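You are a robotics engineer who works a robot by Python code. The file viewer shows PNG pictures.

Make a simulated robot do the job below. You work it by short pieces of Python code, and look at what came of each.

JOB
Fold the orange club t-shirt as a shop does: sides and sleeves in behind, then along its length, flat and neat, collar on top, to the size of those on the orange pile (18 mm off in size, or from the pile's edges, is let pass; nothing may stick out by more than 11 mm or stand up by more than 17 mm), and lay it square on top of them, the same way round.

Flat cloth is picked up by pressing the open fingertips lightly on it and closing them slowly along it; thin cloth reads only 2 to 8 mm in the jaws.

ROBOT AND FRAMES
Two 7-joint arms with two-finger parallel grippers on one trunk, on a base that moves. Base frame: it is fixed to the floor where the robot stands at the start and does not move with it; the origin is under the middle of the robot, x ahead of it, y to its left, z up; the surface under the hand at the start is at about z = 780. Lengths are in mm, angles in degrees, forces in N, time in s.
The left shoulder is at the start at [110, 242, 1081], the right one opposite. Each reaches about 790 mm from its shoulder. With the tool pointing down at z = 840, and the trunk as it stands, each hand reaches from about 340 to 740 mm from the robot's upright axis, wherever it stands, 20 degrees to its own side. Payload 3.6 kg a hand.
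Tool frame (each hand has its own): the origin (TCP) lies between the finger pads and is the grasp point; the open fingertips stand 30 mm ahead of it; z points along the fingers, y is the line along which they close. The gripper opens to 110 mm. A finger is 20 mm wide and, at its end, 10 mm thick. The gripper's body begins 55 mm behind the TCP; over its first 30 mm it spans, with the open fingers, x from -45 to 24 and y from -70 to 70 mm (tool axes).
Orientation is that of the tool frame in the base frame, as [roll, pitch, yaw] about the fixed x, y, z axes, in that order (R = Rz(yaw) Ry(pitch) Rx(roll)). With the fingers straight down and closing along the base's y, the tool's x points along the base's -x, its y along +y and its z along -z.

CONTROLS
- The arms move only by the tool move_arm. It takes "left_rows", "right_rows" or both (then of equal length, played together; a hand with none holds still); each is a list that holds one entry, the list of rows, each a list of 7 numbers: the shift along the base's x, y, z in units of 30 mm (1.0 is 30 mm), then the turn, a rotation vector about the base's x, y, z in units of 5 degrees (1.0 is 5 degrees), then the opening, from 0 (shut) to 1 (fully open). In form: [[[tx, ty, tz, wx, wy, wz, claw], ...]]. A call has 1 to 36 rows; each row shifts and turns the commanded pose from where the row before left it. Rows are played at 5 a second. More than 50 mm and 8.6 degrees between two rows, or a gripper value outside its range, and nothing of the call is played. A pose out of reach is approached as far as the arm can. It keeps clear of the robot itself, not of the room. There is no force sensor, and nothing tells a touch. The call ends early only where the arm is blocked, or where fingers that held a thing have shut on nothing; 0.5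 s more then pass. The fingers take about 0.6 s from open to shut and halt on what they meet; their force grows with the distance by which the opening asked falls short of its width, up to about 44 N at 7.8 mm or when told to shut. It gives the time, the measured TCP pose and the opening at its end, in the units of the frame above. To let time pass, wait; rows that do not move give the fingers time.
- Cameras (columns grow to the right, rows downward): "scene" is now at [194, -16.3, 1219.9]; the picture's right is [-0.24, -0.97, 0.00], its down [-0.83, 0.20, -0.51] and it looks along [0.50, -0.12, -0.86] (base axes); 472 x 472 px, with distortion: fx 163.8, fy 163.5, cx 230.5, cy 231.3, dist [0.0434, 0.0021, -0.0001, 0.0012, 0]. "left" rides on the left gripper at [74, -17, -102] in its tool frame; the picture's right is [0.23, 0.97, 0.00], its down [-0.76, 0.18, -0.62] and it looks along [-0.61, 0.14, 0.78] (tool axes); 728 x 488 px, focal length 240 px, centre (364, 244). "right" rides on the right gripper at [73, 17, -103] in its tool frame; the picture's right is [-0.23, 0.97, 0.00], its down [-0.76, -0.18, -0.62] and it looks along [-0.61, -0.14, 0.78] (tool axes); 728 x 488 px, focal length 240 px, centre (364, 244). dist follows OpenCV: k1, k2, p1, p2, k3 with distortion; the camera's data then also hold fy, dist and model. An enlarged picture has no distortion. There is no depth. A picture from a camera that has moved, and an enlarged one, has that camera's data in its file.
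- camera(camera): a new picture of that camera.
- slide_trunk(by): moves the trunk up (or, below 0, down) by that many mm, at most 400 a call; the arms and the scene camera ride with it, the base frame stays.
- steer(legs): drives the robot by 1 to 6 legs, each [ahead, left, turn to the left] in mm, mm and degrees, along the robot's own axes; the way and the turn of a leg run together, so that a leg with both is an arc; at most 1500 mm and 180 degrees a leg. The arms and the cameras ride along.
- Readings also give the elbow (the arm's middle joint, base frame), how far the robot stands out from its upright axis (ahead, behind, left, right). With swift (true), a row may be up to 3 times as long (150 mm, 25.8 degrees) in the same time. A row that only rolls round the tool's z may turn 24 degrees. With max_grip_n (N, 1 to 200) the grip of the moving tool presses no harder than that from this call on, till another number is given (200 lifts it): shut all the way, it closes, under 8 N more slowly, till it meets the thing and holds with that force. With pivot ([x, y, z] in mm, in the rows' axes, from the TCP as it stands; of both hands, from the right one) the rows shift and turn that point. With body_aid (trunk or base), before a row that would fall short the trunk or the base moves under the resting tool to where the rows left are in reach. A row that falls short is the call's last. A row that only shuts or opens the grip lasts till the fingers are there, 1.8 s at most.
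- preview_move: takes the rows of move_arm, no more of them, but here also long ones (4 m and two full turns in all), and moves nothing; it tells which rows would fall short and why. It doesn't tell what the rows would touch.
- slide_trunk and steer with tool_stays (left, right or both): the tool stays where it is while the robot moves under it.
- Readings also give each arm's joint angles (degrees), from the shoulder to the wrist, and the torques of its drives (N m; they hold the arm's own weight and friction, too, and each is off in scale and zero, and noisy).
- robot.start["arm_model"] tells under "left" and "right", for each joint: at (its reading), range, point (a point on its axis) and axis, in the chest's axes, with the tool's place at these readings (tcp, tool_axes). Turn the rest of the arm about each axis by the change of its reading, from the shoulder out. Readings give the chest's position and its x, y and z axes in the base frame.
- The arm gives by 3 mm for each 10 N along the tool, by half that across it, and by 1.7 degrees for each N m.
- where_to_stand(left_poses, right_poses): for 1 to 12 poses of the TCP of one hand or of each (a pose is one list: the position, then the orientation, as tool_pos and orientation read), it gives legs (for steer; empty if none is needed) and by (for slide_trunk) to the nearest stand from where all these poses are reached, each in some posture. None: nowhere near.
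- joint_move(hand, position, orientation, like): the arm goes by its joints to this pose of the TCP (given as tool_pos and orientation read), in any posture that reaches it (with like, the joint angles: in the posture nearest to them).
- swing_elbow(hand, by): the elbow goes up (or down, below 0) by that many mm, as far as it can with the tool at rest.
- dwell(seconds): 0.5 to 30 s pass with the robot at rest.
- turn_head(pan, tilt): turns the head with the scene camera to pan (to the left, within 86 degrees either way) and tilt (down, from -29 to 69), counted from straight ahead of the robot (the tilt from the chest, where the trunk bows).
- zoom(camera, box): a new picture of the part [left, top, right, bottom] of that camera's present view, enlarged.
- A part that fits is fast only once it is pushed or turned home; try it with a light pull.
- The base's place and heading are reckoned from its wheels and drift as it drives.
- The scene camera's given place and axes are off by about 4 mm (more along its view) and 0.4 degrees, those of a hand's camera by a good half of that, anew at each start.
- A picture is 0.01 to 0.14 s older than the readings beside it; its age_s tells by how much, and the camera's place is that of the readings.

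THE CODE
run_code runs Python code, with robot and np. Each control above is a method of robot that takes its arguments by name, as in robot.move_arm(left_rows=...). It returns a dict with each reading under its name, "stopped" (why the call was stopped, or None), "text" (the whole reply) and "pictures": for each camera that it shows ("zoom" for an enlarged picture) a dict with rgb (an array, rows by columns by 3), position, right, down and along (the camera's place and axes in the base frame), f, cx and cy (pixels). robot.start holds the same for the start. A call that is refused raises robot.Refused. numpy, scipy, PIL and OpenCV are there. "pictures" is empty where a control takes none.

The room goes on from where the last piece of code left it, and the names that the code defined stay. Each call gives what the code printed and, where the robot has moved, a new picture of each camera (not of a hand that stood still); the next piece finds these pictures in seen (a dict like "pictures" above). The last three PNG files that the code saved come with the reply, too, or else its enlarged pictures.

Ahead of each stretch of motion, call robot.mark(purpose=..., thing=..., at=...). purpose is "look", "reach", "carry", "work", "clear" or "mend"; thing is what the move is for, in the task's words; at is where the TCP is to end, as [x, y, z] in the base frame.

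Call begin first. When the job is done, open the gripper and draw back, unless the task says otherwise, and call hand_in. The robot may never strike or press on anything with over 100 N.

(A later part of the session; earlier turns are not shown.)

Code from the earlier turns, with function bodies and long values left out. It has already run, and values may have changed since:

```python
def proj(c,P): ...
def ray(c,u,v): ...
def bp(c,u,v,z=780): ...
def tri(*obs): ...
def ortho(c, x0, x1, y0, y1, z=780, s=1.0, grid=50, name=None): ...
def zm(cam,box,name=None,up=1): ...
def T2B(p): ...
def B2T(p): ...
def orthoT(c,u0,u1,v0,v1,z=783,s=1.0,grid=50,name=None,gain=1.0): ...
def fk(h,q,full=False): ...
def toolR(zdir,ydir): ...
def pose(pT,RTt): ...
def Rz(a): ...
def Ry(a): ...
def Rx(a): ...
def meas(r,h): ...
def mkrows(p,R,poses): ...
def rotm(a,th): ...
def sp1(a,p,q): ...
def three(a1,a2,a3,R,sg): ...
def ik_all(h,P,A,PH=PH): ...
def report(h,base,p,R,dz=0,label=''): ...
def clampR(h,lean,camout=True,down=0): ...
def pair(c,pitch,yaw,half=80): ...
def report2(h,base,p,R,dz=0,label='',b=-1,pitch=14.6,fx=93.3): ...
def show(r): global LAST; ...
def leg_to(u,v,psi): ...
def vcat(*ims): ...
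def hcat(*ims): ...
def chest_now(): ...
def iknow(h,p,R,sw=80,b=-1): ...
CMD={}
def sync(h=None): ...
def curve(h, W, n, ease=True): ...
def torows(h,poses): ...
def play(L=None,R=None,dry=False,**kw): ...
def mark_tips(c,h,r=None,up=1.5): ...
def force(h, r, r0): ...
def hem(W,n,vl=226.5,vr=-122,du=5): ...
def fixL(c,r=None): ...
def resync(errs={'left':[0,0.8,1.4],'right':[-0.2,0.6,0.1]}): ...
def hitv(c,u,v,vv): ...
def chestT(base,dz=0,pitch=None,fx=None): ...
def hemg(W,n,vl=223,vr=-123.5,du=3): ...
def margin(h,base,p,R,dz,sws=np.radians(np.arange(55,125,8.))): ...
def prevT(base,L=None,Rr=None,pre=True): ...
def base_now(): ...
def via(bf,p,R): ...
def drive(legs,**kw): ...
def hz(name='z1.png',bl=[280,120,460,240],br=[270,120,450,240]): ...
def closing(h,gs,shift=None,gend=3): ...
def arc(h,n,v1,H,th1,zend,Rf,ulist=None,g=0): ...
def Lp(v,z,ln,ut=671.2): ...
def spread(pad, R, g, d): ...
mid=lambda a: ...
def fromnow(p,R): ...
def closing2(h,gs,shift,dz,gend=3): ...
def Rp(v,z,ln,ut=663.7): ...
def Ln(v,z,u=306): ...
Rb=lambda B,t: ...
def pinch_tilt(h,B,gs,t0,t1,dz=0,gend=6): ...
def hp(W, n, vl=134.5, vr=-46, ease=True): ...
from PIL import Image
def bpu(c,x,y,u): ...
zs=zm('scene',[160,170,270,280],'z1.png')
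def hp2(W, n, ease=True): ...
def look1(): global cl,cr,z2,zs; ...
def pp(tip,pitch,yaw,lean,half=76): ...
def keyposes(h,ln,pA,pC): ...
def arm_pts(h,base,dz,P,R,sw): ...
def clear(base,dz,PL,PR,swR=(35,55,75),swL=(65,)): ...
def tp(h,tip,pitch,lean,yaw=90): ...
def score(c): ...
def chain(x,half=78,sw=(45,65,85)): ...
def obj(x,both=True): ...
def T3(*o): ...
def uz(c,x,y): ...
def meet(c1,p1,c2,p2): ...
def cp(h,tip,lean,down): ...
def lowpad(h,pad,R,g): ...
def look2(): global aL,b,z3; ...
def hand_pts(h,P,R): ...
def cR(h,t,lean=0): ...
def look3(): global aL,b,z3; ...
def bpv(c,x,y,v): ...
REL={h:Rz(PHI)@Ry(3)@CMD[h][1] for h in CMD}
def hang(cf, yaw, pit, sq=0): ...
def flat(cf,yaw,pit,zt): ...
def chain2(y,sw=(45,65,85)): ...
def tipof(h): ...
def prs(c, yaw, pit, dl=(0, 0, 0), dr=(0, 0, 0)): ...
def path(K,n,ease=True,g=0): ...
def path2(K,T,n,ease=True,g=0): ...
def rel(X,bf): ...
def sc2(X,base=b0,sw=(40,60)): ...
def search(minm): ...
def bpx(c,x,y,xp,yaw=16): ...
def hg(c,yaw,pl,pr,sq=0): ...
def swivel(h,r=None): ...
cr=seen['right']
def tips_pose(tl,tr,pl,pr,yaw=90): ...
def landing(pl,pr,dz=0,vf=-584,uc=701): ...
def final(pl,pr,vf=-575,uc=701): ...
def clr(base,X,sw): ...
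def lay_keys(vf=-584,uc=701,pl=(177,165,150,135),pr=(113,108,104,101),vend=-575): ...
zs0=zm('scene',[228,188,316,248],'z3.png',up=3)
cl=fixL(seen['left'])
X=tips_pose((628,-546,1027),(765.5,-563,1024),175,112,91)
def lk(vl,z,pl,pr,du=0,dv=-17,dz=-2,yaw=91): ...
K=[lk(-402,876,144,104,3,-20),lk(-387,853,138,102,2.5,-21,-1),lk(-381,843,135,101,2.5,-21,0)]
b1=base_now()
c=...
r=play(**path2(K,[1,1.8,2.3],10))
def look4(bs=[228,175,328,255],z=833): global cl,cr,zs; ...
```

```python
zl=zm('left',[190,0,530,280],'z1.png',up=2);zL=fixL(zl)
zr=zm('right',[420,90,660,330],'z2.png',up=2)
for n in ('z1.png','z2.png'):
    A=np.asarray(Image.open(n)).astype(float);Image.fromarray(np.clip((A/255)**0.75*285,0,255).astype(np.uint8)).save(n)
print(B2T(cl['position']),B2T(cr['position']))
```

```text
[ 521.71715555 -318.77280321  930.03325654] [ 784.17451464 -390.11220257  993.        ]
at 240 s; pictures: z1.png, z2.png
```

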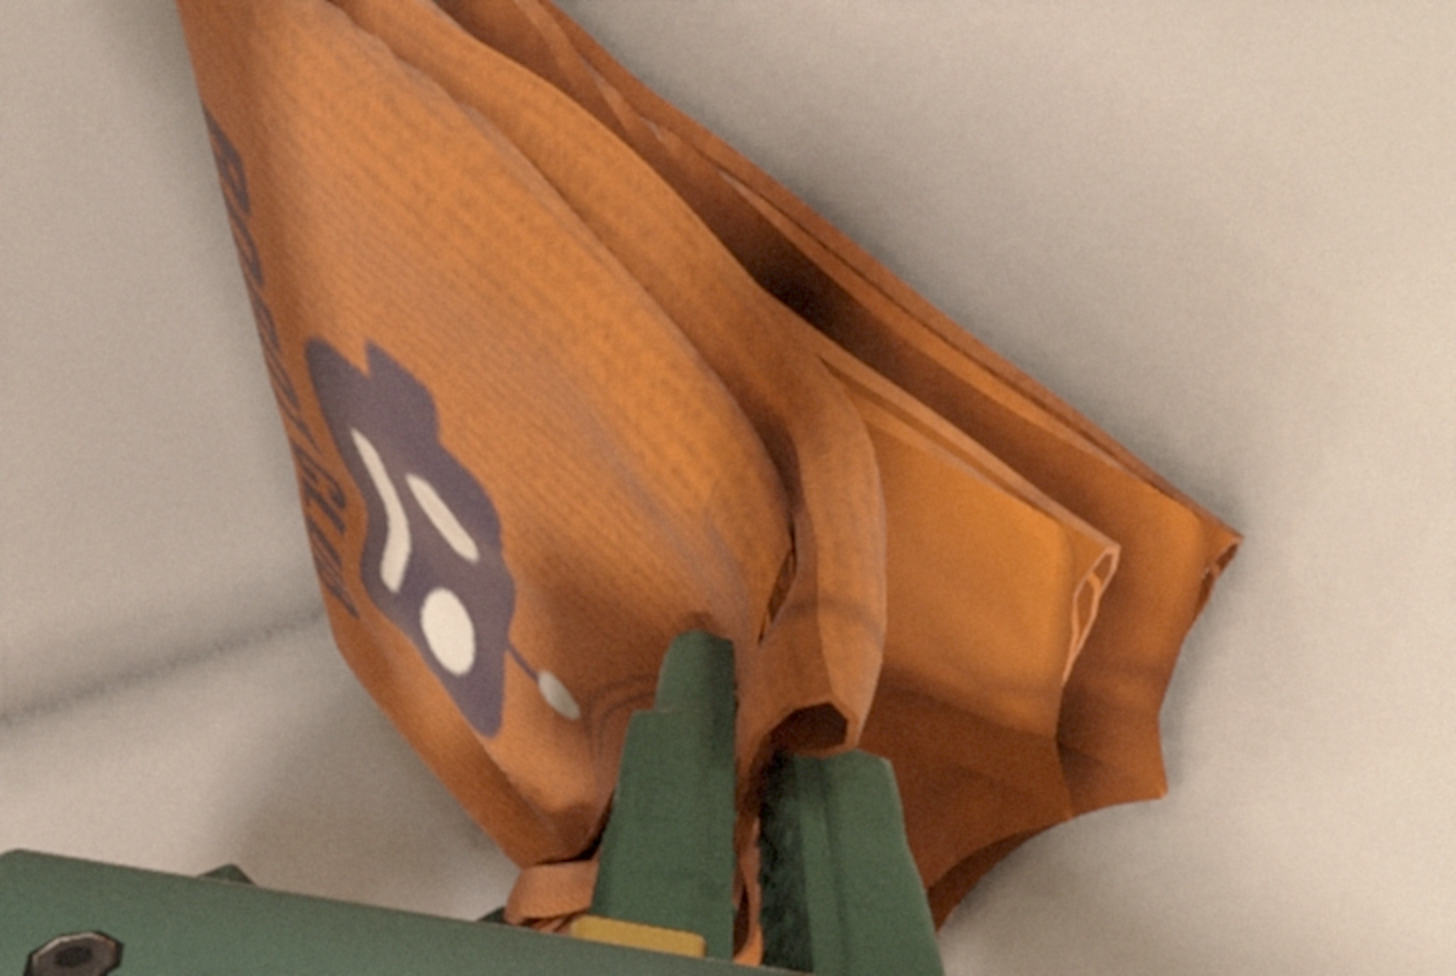

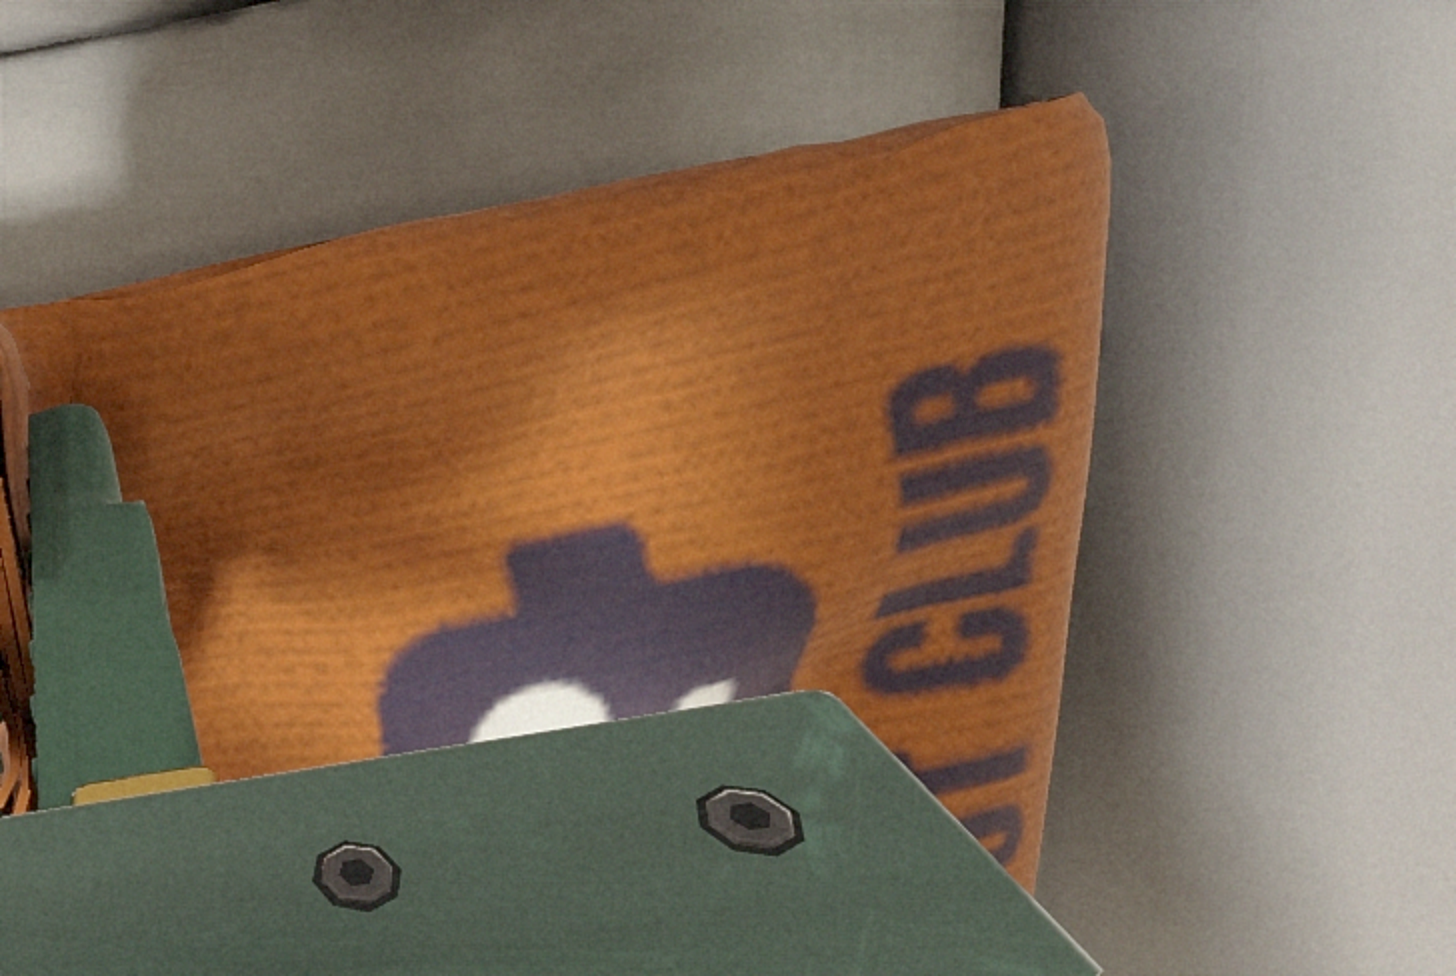

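```python
print('far eye',T3((zL,447/2,630/2),(zr,540/2,735/2)),T3((zs,560/2.5,450/2.5),(zr,540/2,735/2)))
print('head corner',T3((zL,495/2,735/2),(zr,398/2,655/2)),T3((zs,478/2.5,405/2.5),(zr,398/2,655/2)))
print('head low corner',T3((zL,365/2,590/2),(zr,800/2,575/2)))
print('B top',T3((zL,355/2,618/2),(zr,892/2,388/2)))
print('fold far',T3((zL,342/2,660/2),(zr,1098/2,110/2)))
print('antenna',T3((zL,558/2,695/2),(zs,432/2.5,511/2.5)))
print('pile hem corner',T3((zL,1118/2,547/2),(zs0,313/3,1028/3)),'lower',T3((zL,1242/2,538/2),(zs0,265/3,1103/3)))
hcat(*[orthoT(cl,540,700,-620,-300,z=z,s=2.5,grid=25,gain=1.4) for z in (812,826)]).save('o.png')
```

```text
far eye (array([ 705.4, -482.1,  846.5]), array([0.3, 0.3])) (array([ 707.6, -479.2,  850.1]), array([0.3, 0.3]))
head corner (array([ 725.9, -458.1,  847.1]), array([0.1, 0.1])) (array([ 728.1, -456.9,  853.8]), array([1.7, 1.7]))
head low corner (array([ 724.9, -525.6,  850.5]), array([0.4, 0.4]))
B top (array([ 751.9, -542.2,  849.2]), array([0.6, 0.6]))
fold far (array([ 788. , -562.8,  853.6]), array([3.1, 3.1]))
antenna (array([ 693.5, -436.7,  841.2]), array([2.3, 2.3]))
pile hem corner (array([ 569.4, -341.4,  842.8]), array([0.5, 0.5])) lower (array([ 573.8, -335.5,  815.5]), array([0.3, 0.3]))
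at 240 s; pictures: o.png
```

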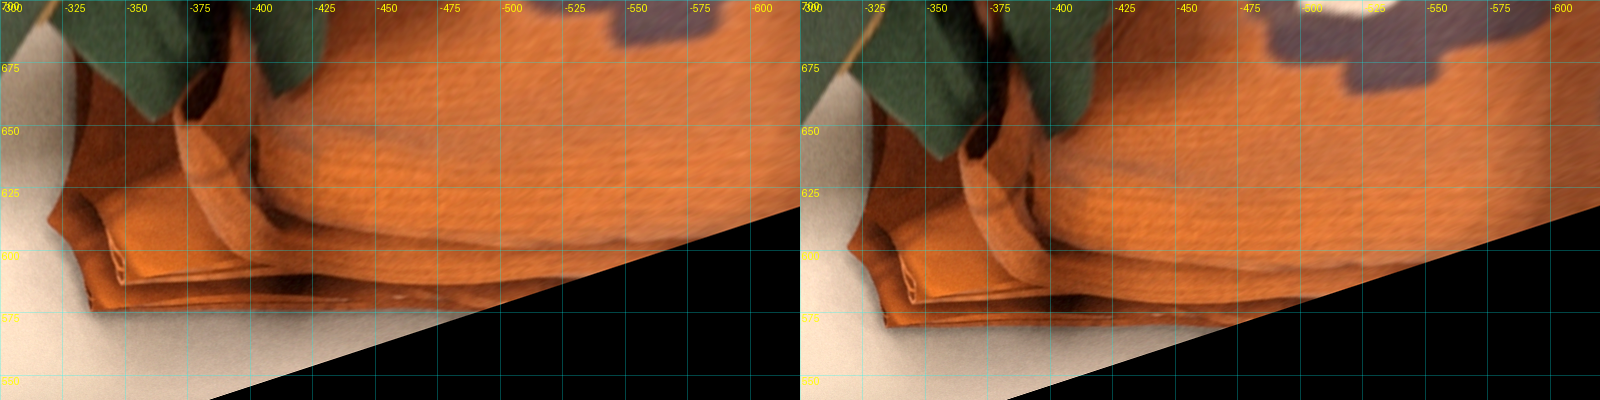

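```python
X=lk(-364.5,839,136,101,2.5,-21,0)
robot.mark(purpose='carry',thing='orange club t-shirt (square on the pile)',at=list(T2B((X['left'][0]+X['right'][0])/2).round()))
r=play(**path([X],6))
look4(z=845)
zl=zm('left',[190,0,530,280]);zL=fixL(zl);zr=zm('right',[420,90,660,330])
hcat(*[Image.fromarray(np.clip((c['rgb']/255)**0.75*285,0,255).astype(np.uint8)) for c in (zl,zr)]).save('z1.png')
```

```text
t 241.2 stopped None
left T [ 620.  -342.1  859.8] z [ 0.33 -0.68 -0.66] x [-0.94 -0.24 -0.22] g 6.7 q [85.4, 16.8, -83.1, 92.9, 70.7, -52.7, 106.9] el [471.  63. 984.]
right T [ 756.  -381.6  867.1] z [ 0.39 -0.18 -0.9 ] x [0.92 0.09 0.38] g 7.0 q [76.5, 1.3, -37.1, 60.0, 55.0, -118.1, -118.3] el [ 433. -471.  955.]
base T [  53.8 -219.6] -3.5 chest [ 142.9 -222.  1086.6] pitch -14.6 out [760.0, 300.0, 370.0, 310.0]
 err left [-0.7  2.1  1. ] [ 0.1 -0.  -0. ] tq [14.17, -0.87, 7.78, 2.17, -0.1, 0.35, -0.09]
 err right [-0.4 -1.2  0.9] [-0.3 -0.2 -0.2] tq [16.46, -2.47, 2.67, 4.91, 0.41, 0.49, 0.04]
at 241 s; pictures: scene, right, left, z3.png, o.png, z1.png
```

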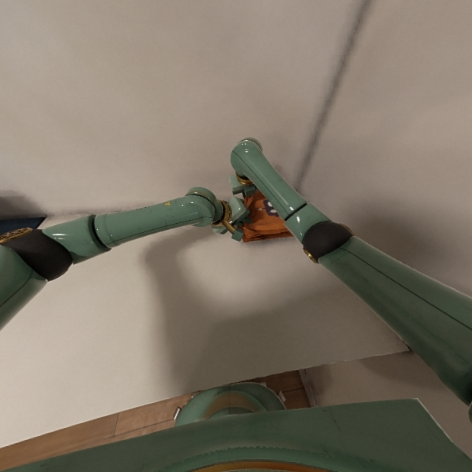

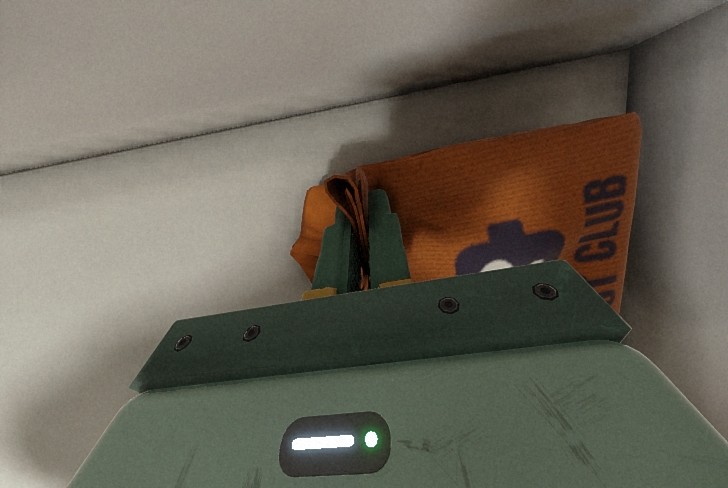

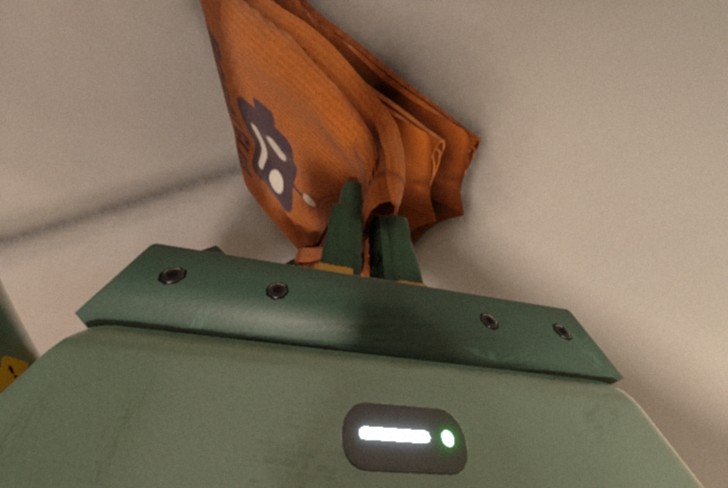

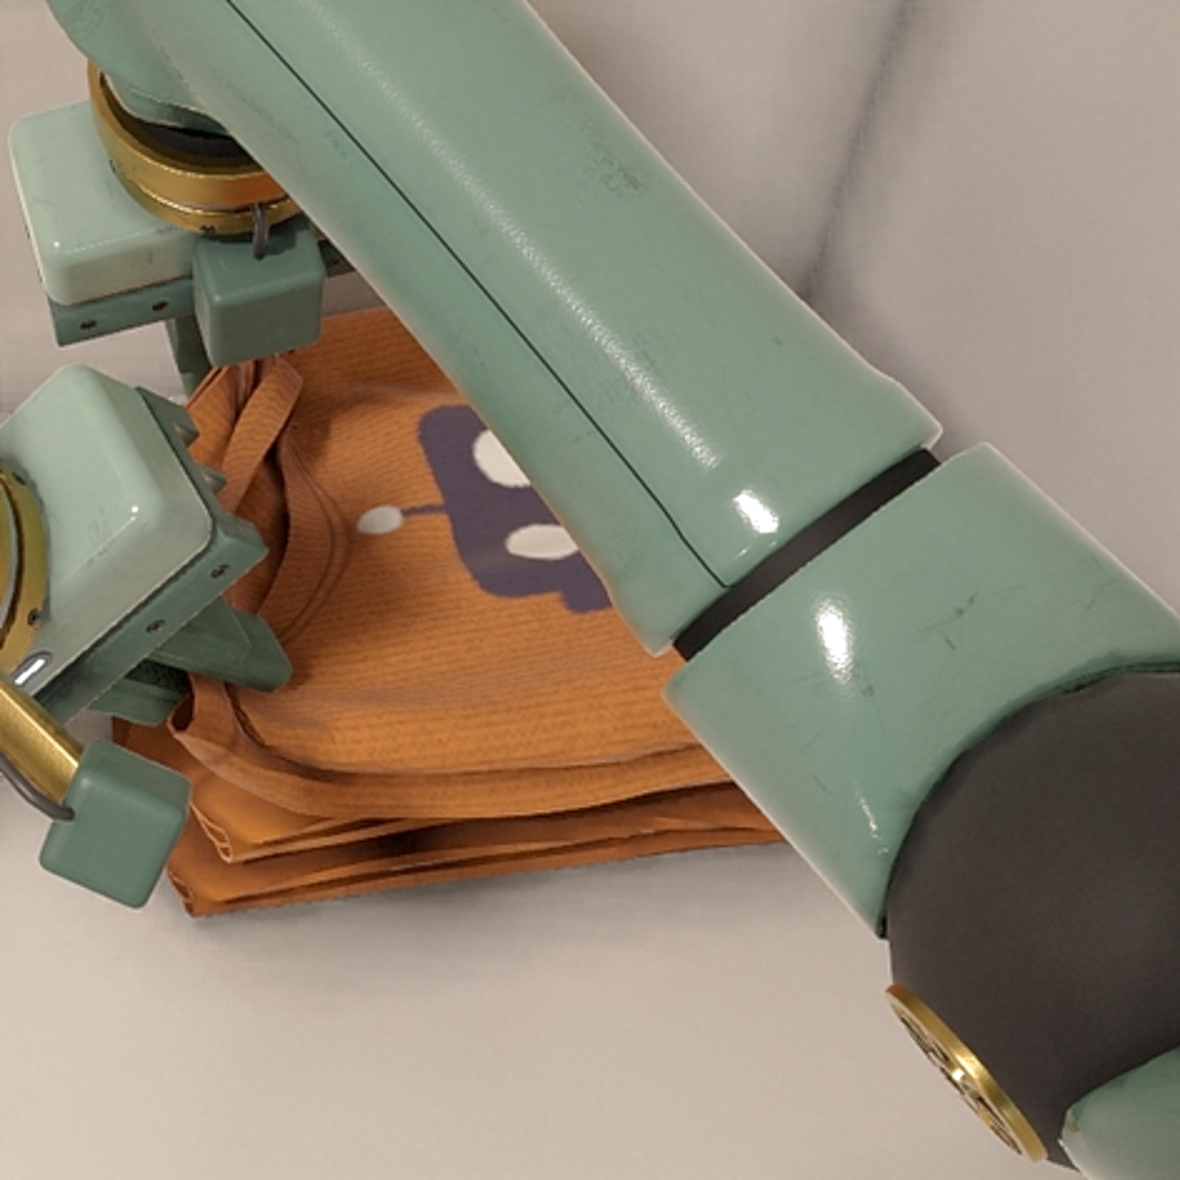

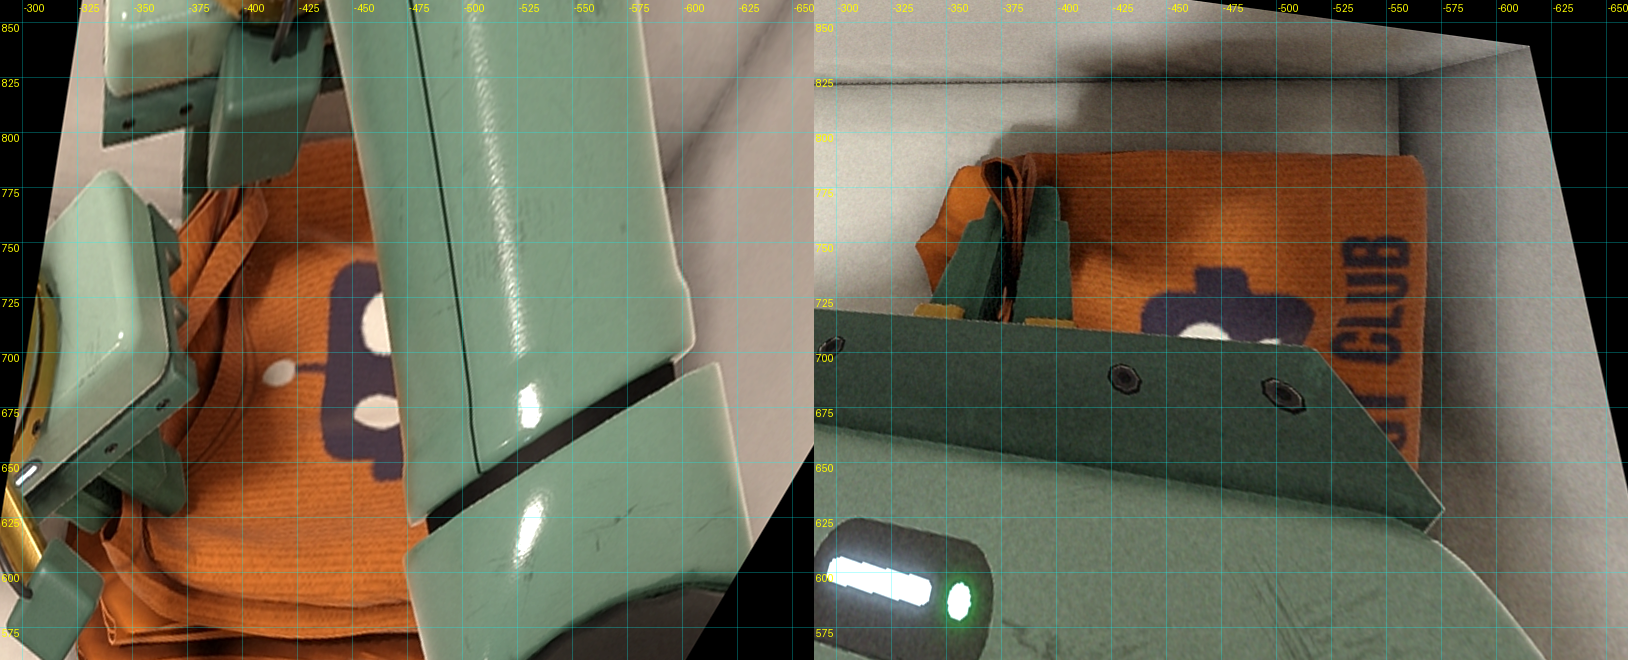

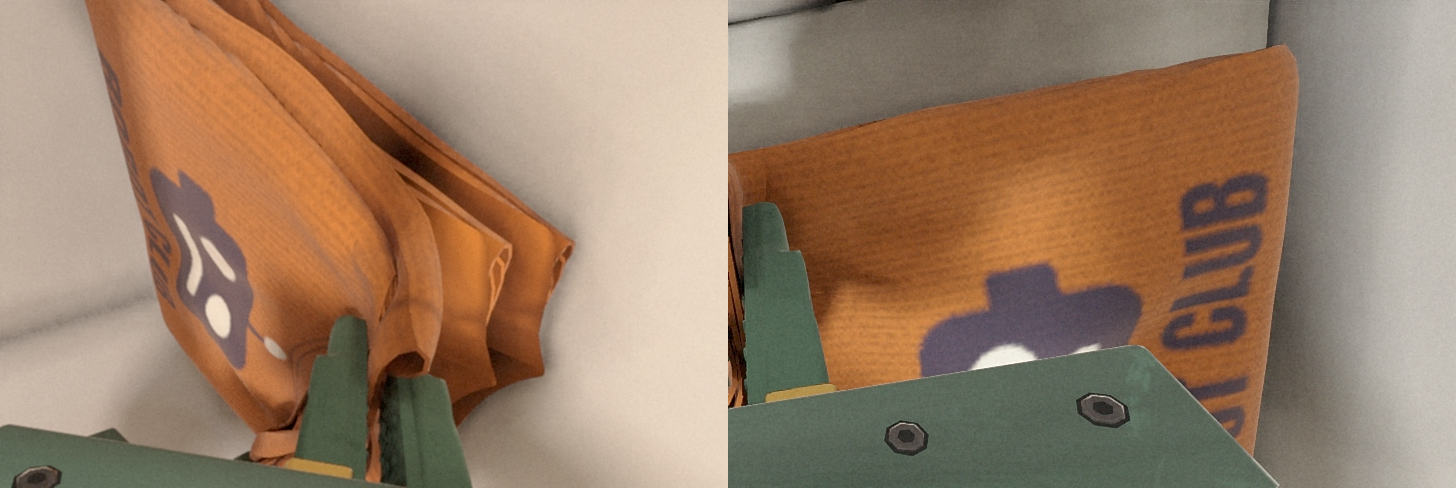

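```python
print('force R',force('right',r,r)[:1], CMD['right'][2])
pl,Rl,_=CMD['left'];pr,Rr_,_=CMD['right']
yl=Rl[:,1]*np.sign(Rl[2,1])   # toward the upper finger
padL=pl+30*Rl[:,2]-yl*3.5
yr=Rr_[:,1]*np.sign(Rr_[1,1]) # toward the left (hem-side) finger
padR=pr+30*Rr_[:,2]-yr*3.5
def RRp(p): return Rz(91)@Ry(p)@REL['right']
def RLp(p): return Rz(91)@Ry(p)@REL['left']
SL=[(0,0,136,16),(1,0,137,27),(6,0,138,34),(15,0,139,38),(27,0,140,40),(40,1,140,40),(52,4,140,40),(62,10,140,40),(68,16,140,40)]
SR=[(0,1,101,16),(0,2,100,26),(0,3,99,36),(0,3,98,47),(0,3,96,58),(0,4,95,68),(0,4,94,76),(0,5,93,80),(0,5,93,80)]
PL=[(spread(padL+[0,dv,dz],RLp(p),g,yl),RLp(p),g/110) for dv,dz,p,g in SL]
PR=[(spread(padR+[0,dv,dz],RRp(p),g,[0,1,0]),RRp(p),g/110) for dv,dz,p,g in SR]
print([None if (c:=clr(b1,{'left':l[:2],'right':q[:2]},(40,))) is None else (c[0][0].round().astype(int).tolist(),round(c[2])) for l,q in zip(PL,PR)])
robot.mark(purpose='clear',thing='orange club t-shirt',at=list(T2B((PL[-1][0]+PR[-1][0])/2).round()))
r=play(L=PL,R=PR)
look4([222,175,322,255],z=840)
zl=zm('left',[150,0,530,280]);zL=fixL(zl);zr=zm('right',[260,100,560,320])
hcat(*[Image.fromarray(np.clip((c['rgb']/255)**0.75*285,0,255).astype(np.uint8)) for c in (zl,zr)]).save('z1.png')
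```

```text
force R [0.] 0.0
[([21, 92, 36, 23], 548), ([18, 92, 36, 23], 548), ([19, 92, 37, 23], 549), ([23, 92, 37, 23], 549), ([34, 92, 37, 23], 549), ([43, 92, 37, 22], 549), ([51, 92, 37, 22], 549), ([57, 92, 37, 23], 548), ([59, 92, 37, 23], 548)]
t 243.4 stopped None
left T [ 620.1 -282.9  887.2] z [ 0.33 -0.72 -0.61] x [-0.94 -0.26 -0.2 ] g 40.6 q [86.2, 28.7, -81.2, 102.6, 74.6, -48.6, 103.4] el [458. 126. 995.]
right T [ 756.  -347.6  869.7] z [ 0.38 -0.04 -0.92] x [0.92 0.04 0.38] g 80.2 q [76.6, -0.9, -34.5, 59.2, 57.9, -115.1, -117.6] el [ 435. -460.  957.]
base T [  53.8 -219.6] -3.5 chest [ 143.3 -221.7 1086.6] pitch -14.6 out [760.0, 300.0, 430.0, 300.0]
 err left [-0.7  2.4  1.1] [-0.1 -0.1  0.1] tq [14.67, -0.88, 8.47, 1.95, -0.08, 0.47, -0.04]
 err right [ 0.1  0.2 -0.6] [0.1 0.1 0.2] tq [18.18, -0.98, 2.9, 5.68, -0.2, 0.11, 0.05]
at 243 s; pictures: scene, right, left, z3.png, o.png, z1.png
```

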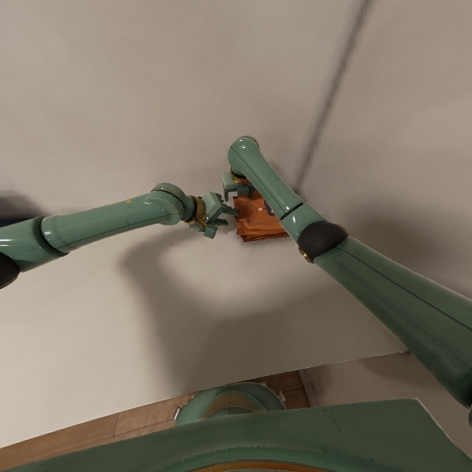

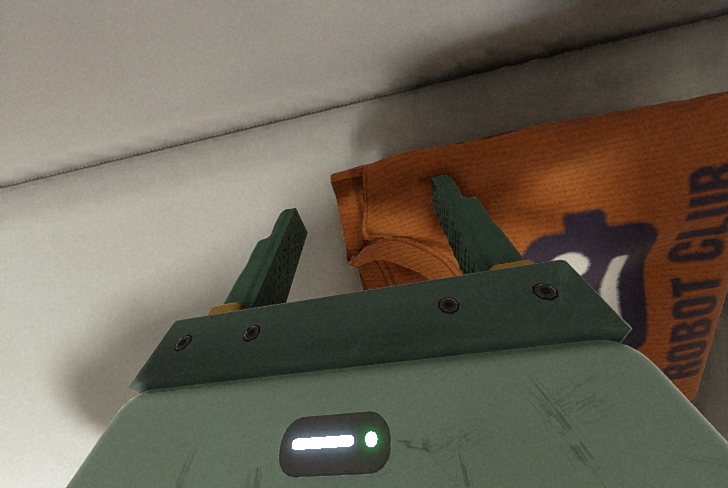

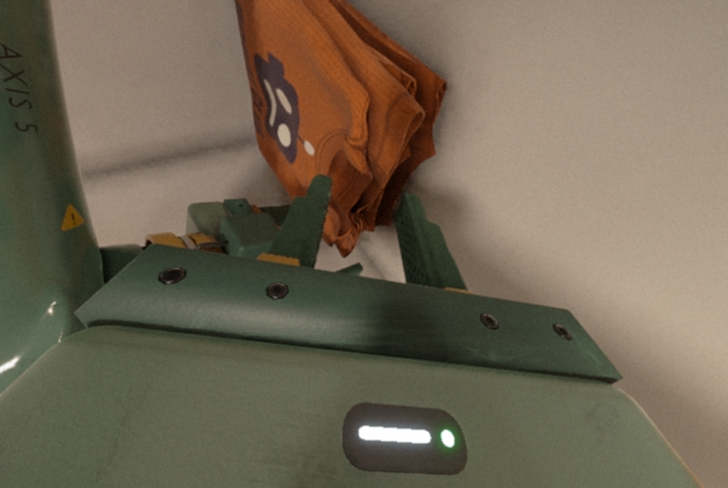

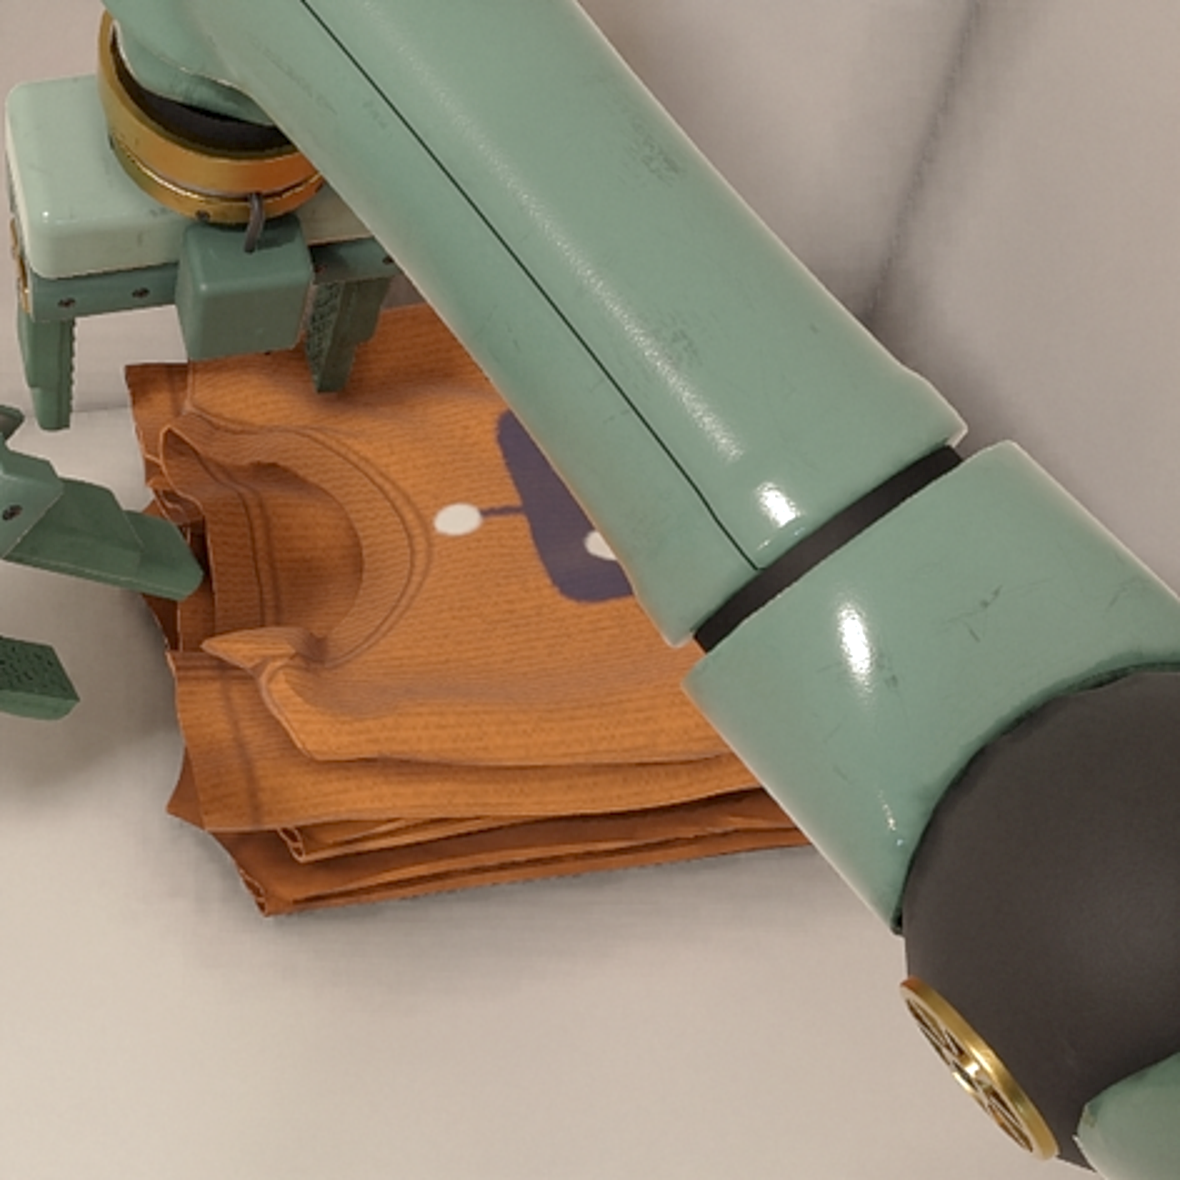

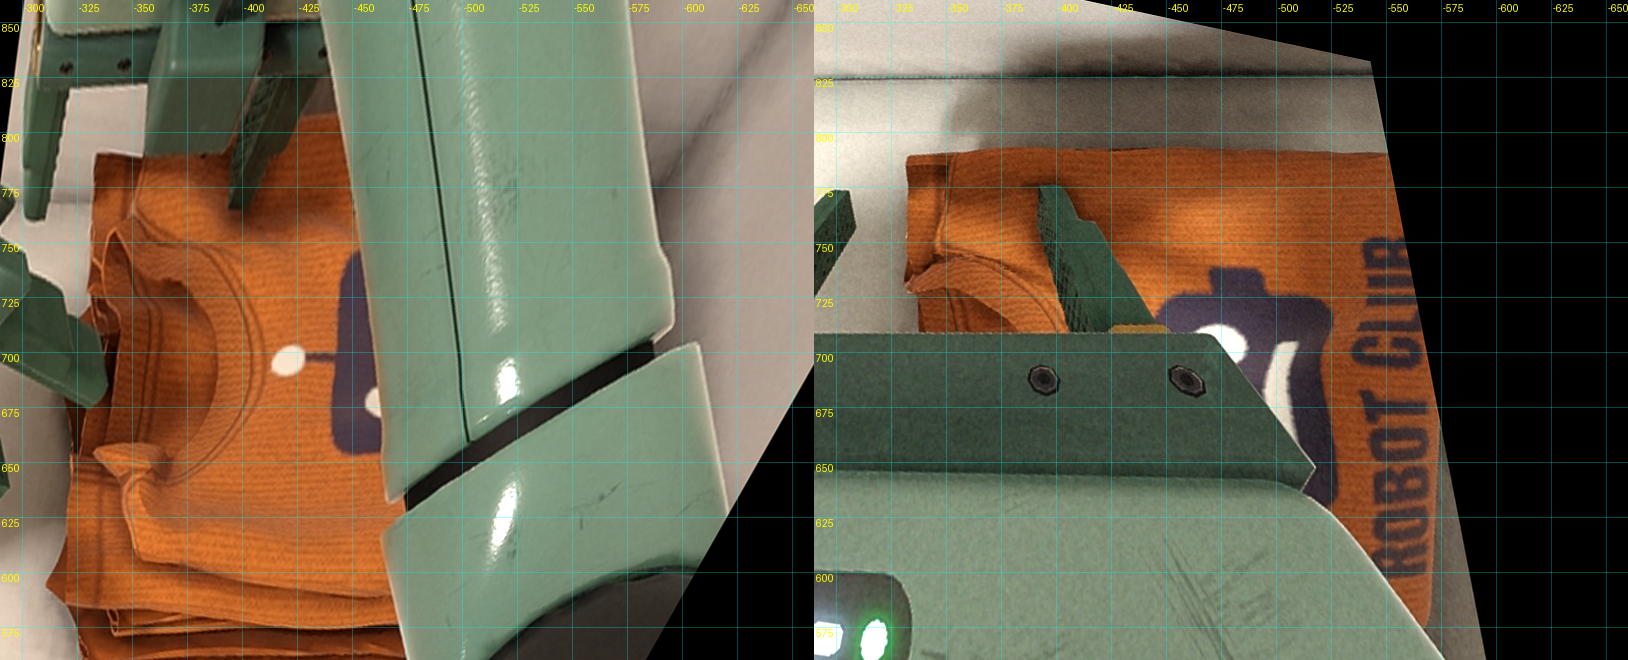

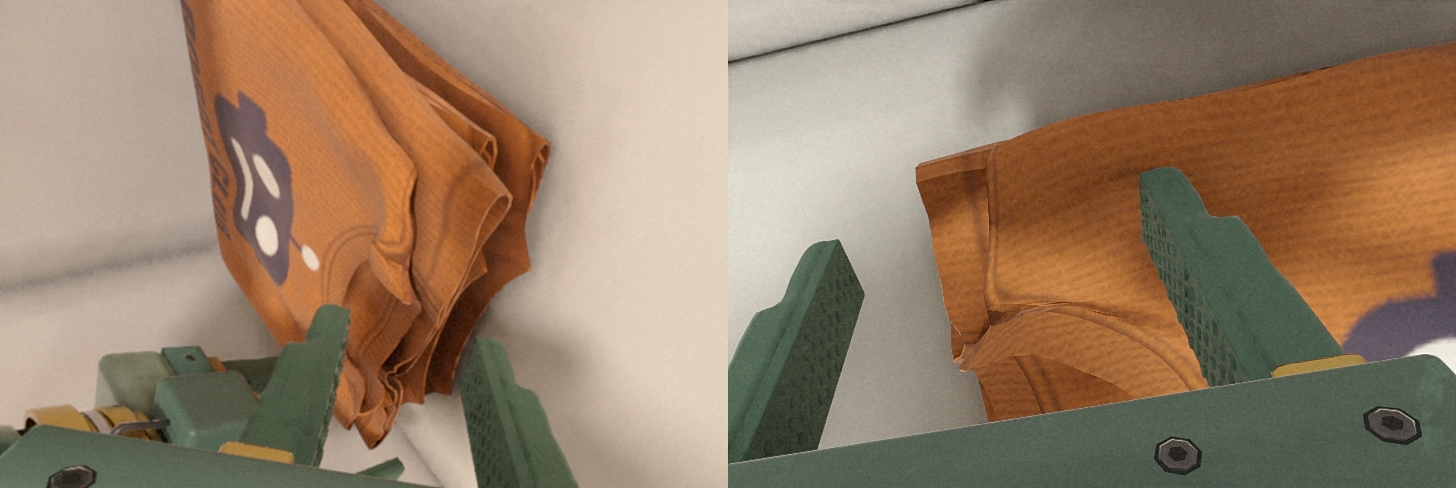

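```python
def sv(c,n,up):
    im=Image.fromarray(np.clip((c['rgb']/255)**0.75*285,0,255).astype(np.uint8));im.resize((int(im.width*up),int(im.height*up)),Image.BICUBIC).save(n)
zl=zm('left',[270,60,460,265]);zL=fixL(zl);sv(zl,'z1.png',2)
zr=zm('right',[310,150,480,295]);sv(zr,'z2.png',2)
zs=zm('scene',[226,186,290,248]);sv(zs,'z3.png',3)
```

```text
at 243 s; pictures: z1.png, z2.png, z3.png
```

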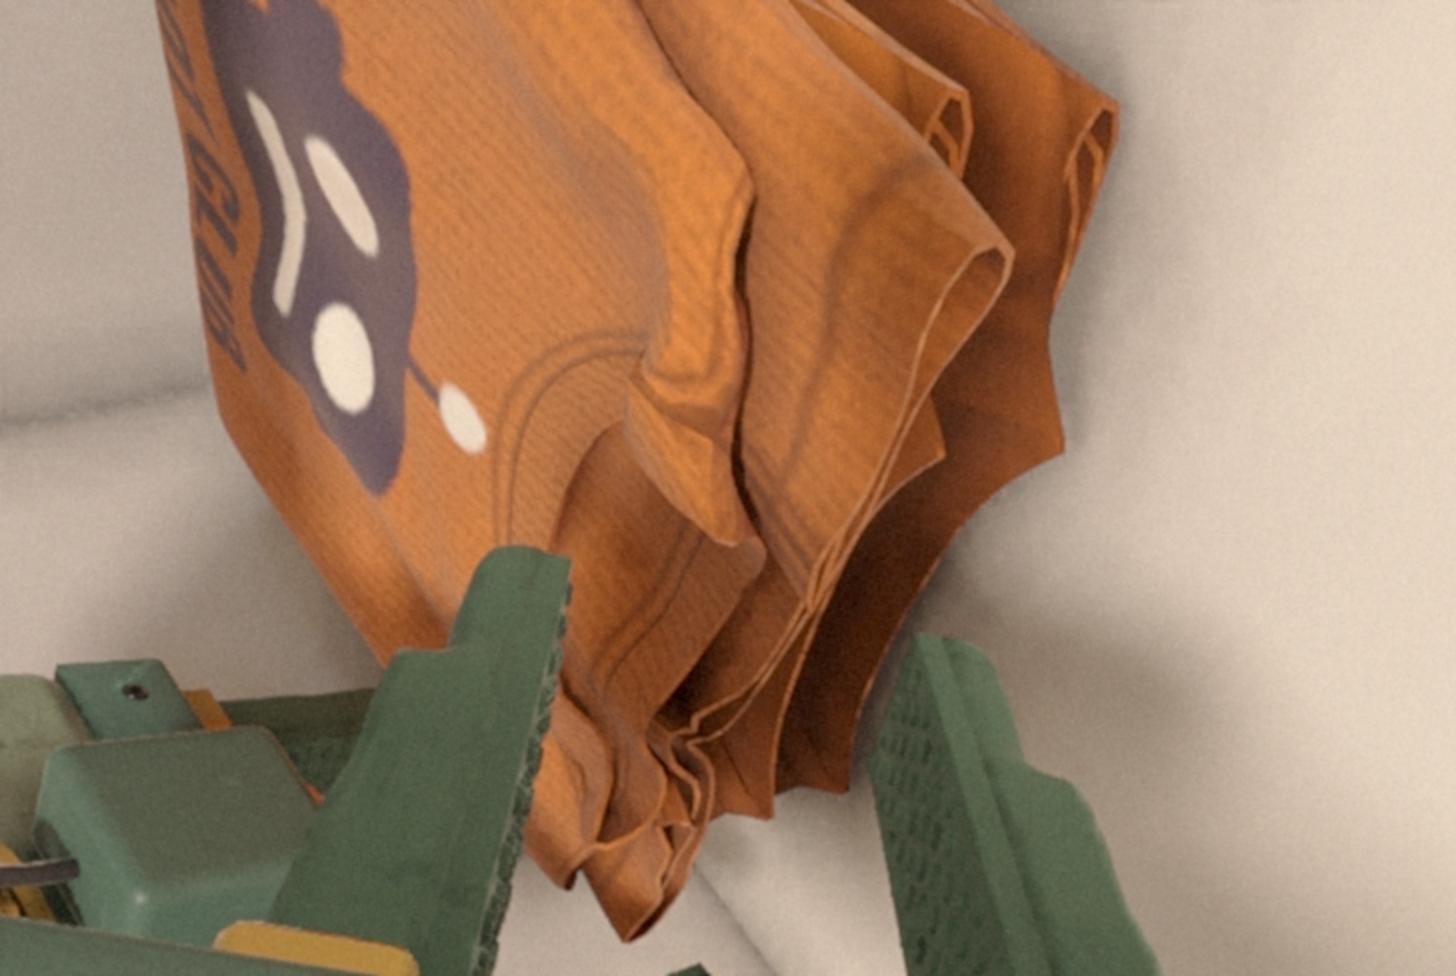

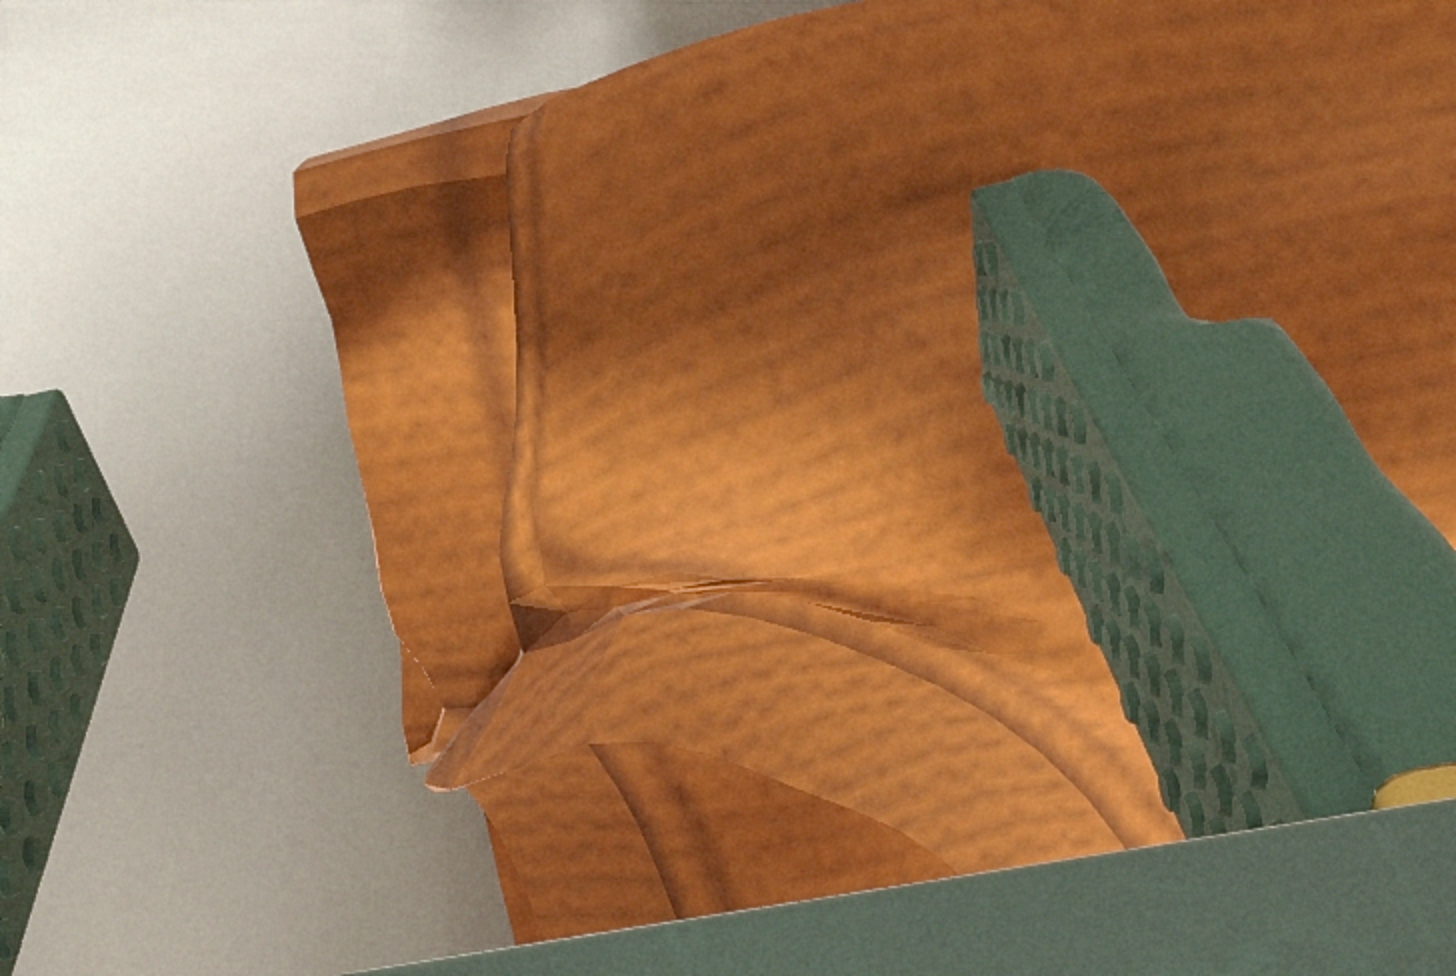

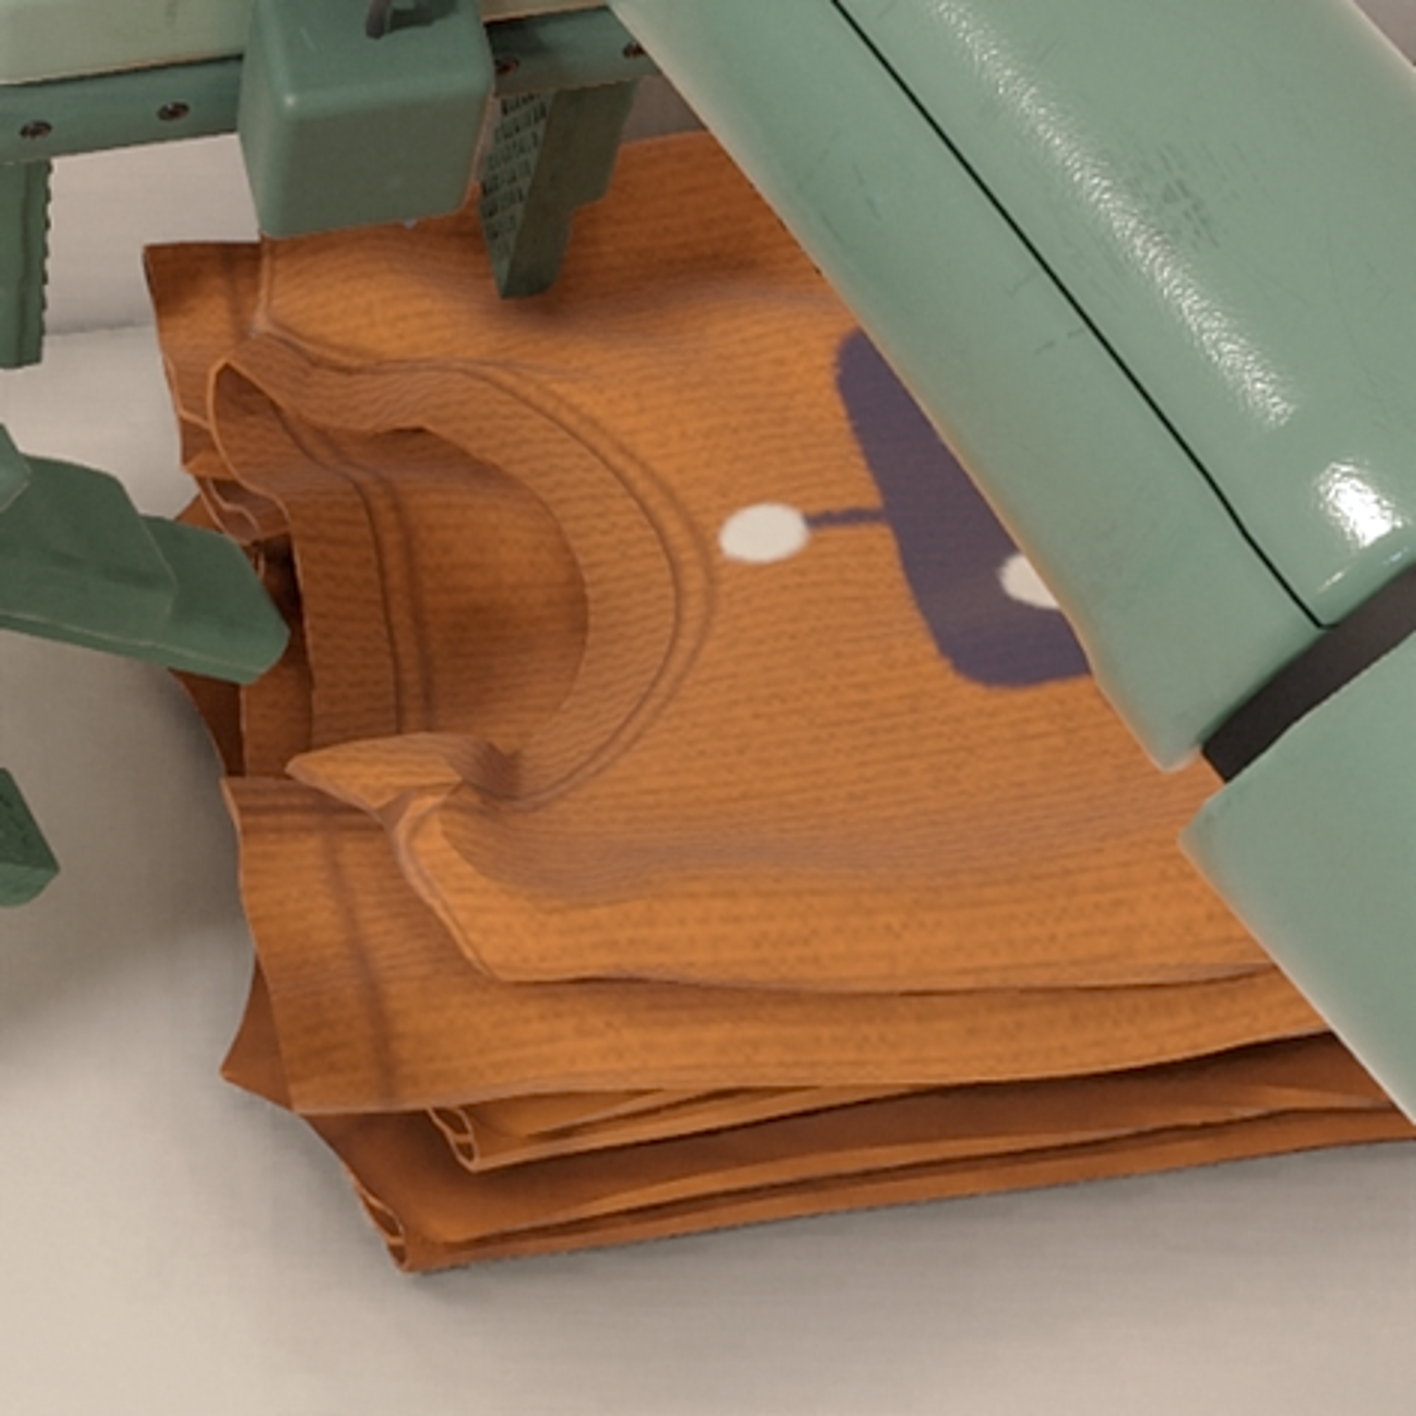

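```python
def h2(c,x,y): return (c,x/2,y/2)
def s3(x,y): return (zs,x/3,y/3)
print('near tip',T3(h2(zL,735,543),s3(290,768)))
print('near band top',T3(h2(zL,632,375),s3(460,782)))
print('near shoulder',T3(h2(zL,745,165),s3(500,978)))
print('near hem corner',T3(h2(zL,1005,245),s3(293,1110)))
print('far tip',T3(h2(zr,428,785),s3(215,370)),T3(h2(zr,428,785),h2(zL,590,848)))
print('far hem corner',T3(h2(zr,297,170),s3(145,245)),T3(h2(zr,297,170),h2(zL,628,940)))
print('far shoulder',T3(h2(zr,535,100),h2(zL,570,888)))
print('far seam',T3(h2(zr,520,595),s3(262,330)))
print('antenna',T3(h2(zL,462,417),s3(764,533)))
print('pile hem corner',T3(h2(zL,962,88),s3(475,1170)),'pile tip',T3(h2(zL,943,457),(zs0,165/3,888/3)))
print('lower hem corner',T3(h2(zL,1115,103),s3(408,1272)),'lower tip',T3(h2(zL,1063,452),s3(221,1075)))
print('pile tip by height',B2T(bp(zL,943/2,457/2,813)).round(1),B2T(bp(zL,962/2,88/2,808)).round(1),B2T(bp(zL,1115/2,103/2,783)).round(1))
print(B2T(zL['position']),B2T(zr['position']))
mark_tips(zs,'left',up=2).save('z1.png');mark_tips(zs,'right',up=2).save('z2.png')
```

```text
near tip (array([ 644.4, -331.5,  846.4]), array([2.5, 2.5]))
near band top (array([ 628.1, -353.3,  855.2]), array([2.8, 2.8]))
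near shoulder (array([ 598.2, -352.3,  844.6]), array([2.8, 2.8]))
near hem corner (array([ 590.9, -320.4,  830.3]), array([2.7, 2.7]))
far tip (array([ 733.7, -335.3,  855.8]), array([0.5, 0.5])) (array([ 732.8, -335.8,  854.6]), array([1.2, 1.2]))
far hem corner (array([ 788.6, -333.3,  841.7]), array([0.4, 0.4])) (array([ 788.4, -333.1,  836. ]), array([1.1, 1.1]))
far shoulder (array([ 790.4, -355.5,  840.2]), array([0.4, 0.4]))
far seam (array([ 748.6, -346.5,  851.3]), array([0.4, 0.4]))
antenna (array([ 688.1, -419.4,  843.8]), array([2.6, 2.6]))
pile hem corner (array([ 588.6, -348.1,  813.9]), array([2.7, 2.7])) pile tip (array([ 633.4, -326.8,  811.8]), array([3., 3.]))
lower hem corner (array([ 586.7, -338.4,  793.9]), array([2.7, 2.7])) lower tip (array([ 629.6, -318. ,  794.3]), array([2.9, 2.9]))
pile tip by height [ 628.8 -324.2  813. ] [ 588.8 -350.4  808. ] [ 588.8 -342.8  783. ]
[ 521.47400964 -237.19117057  949.32248026] [ 784.25213085 -358.12026647  992.2       ]
at 243 s; pictures: z1.png, z2.png
```

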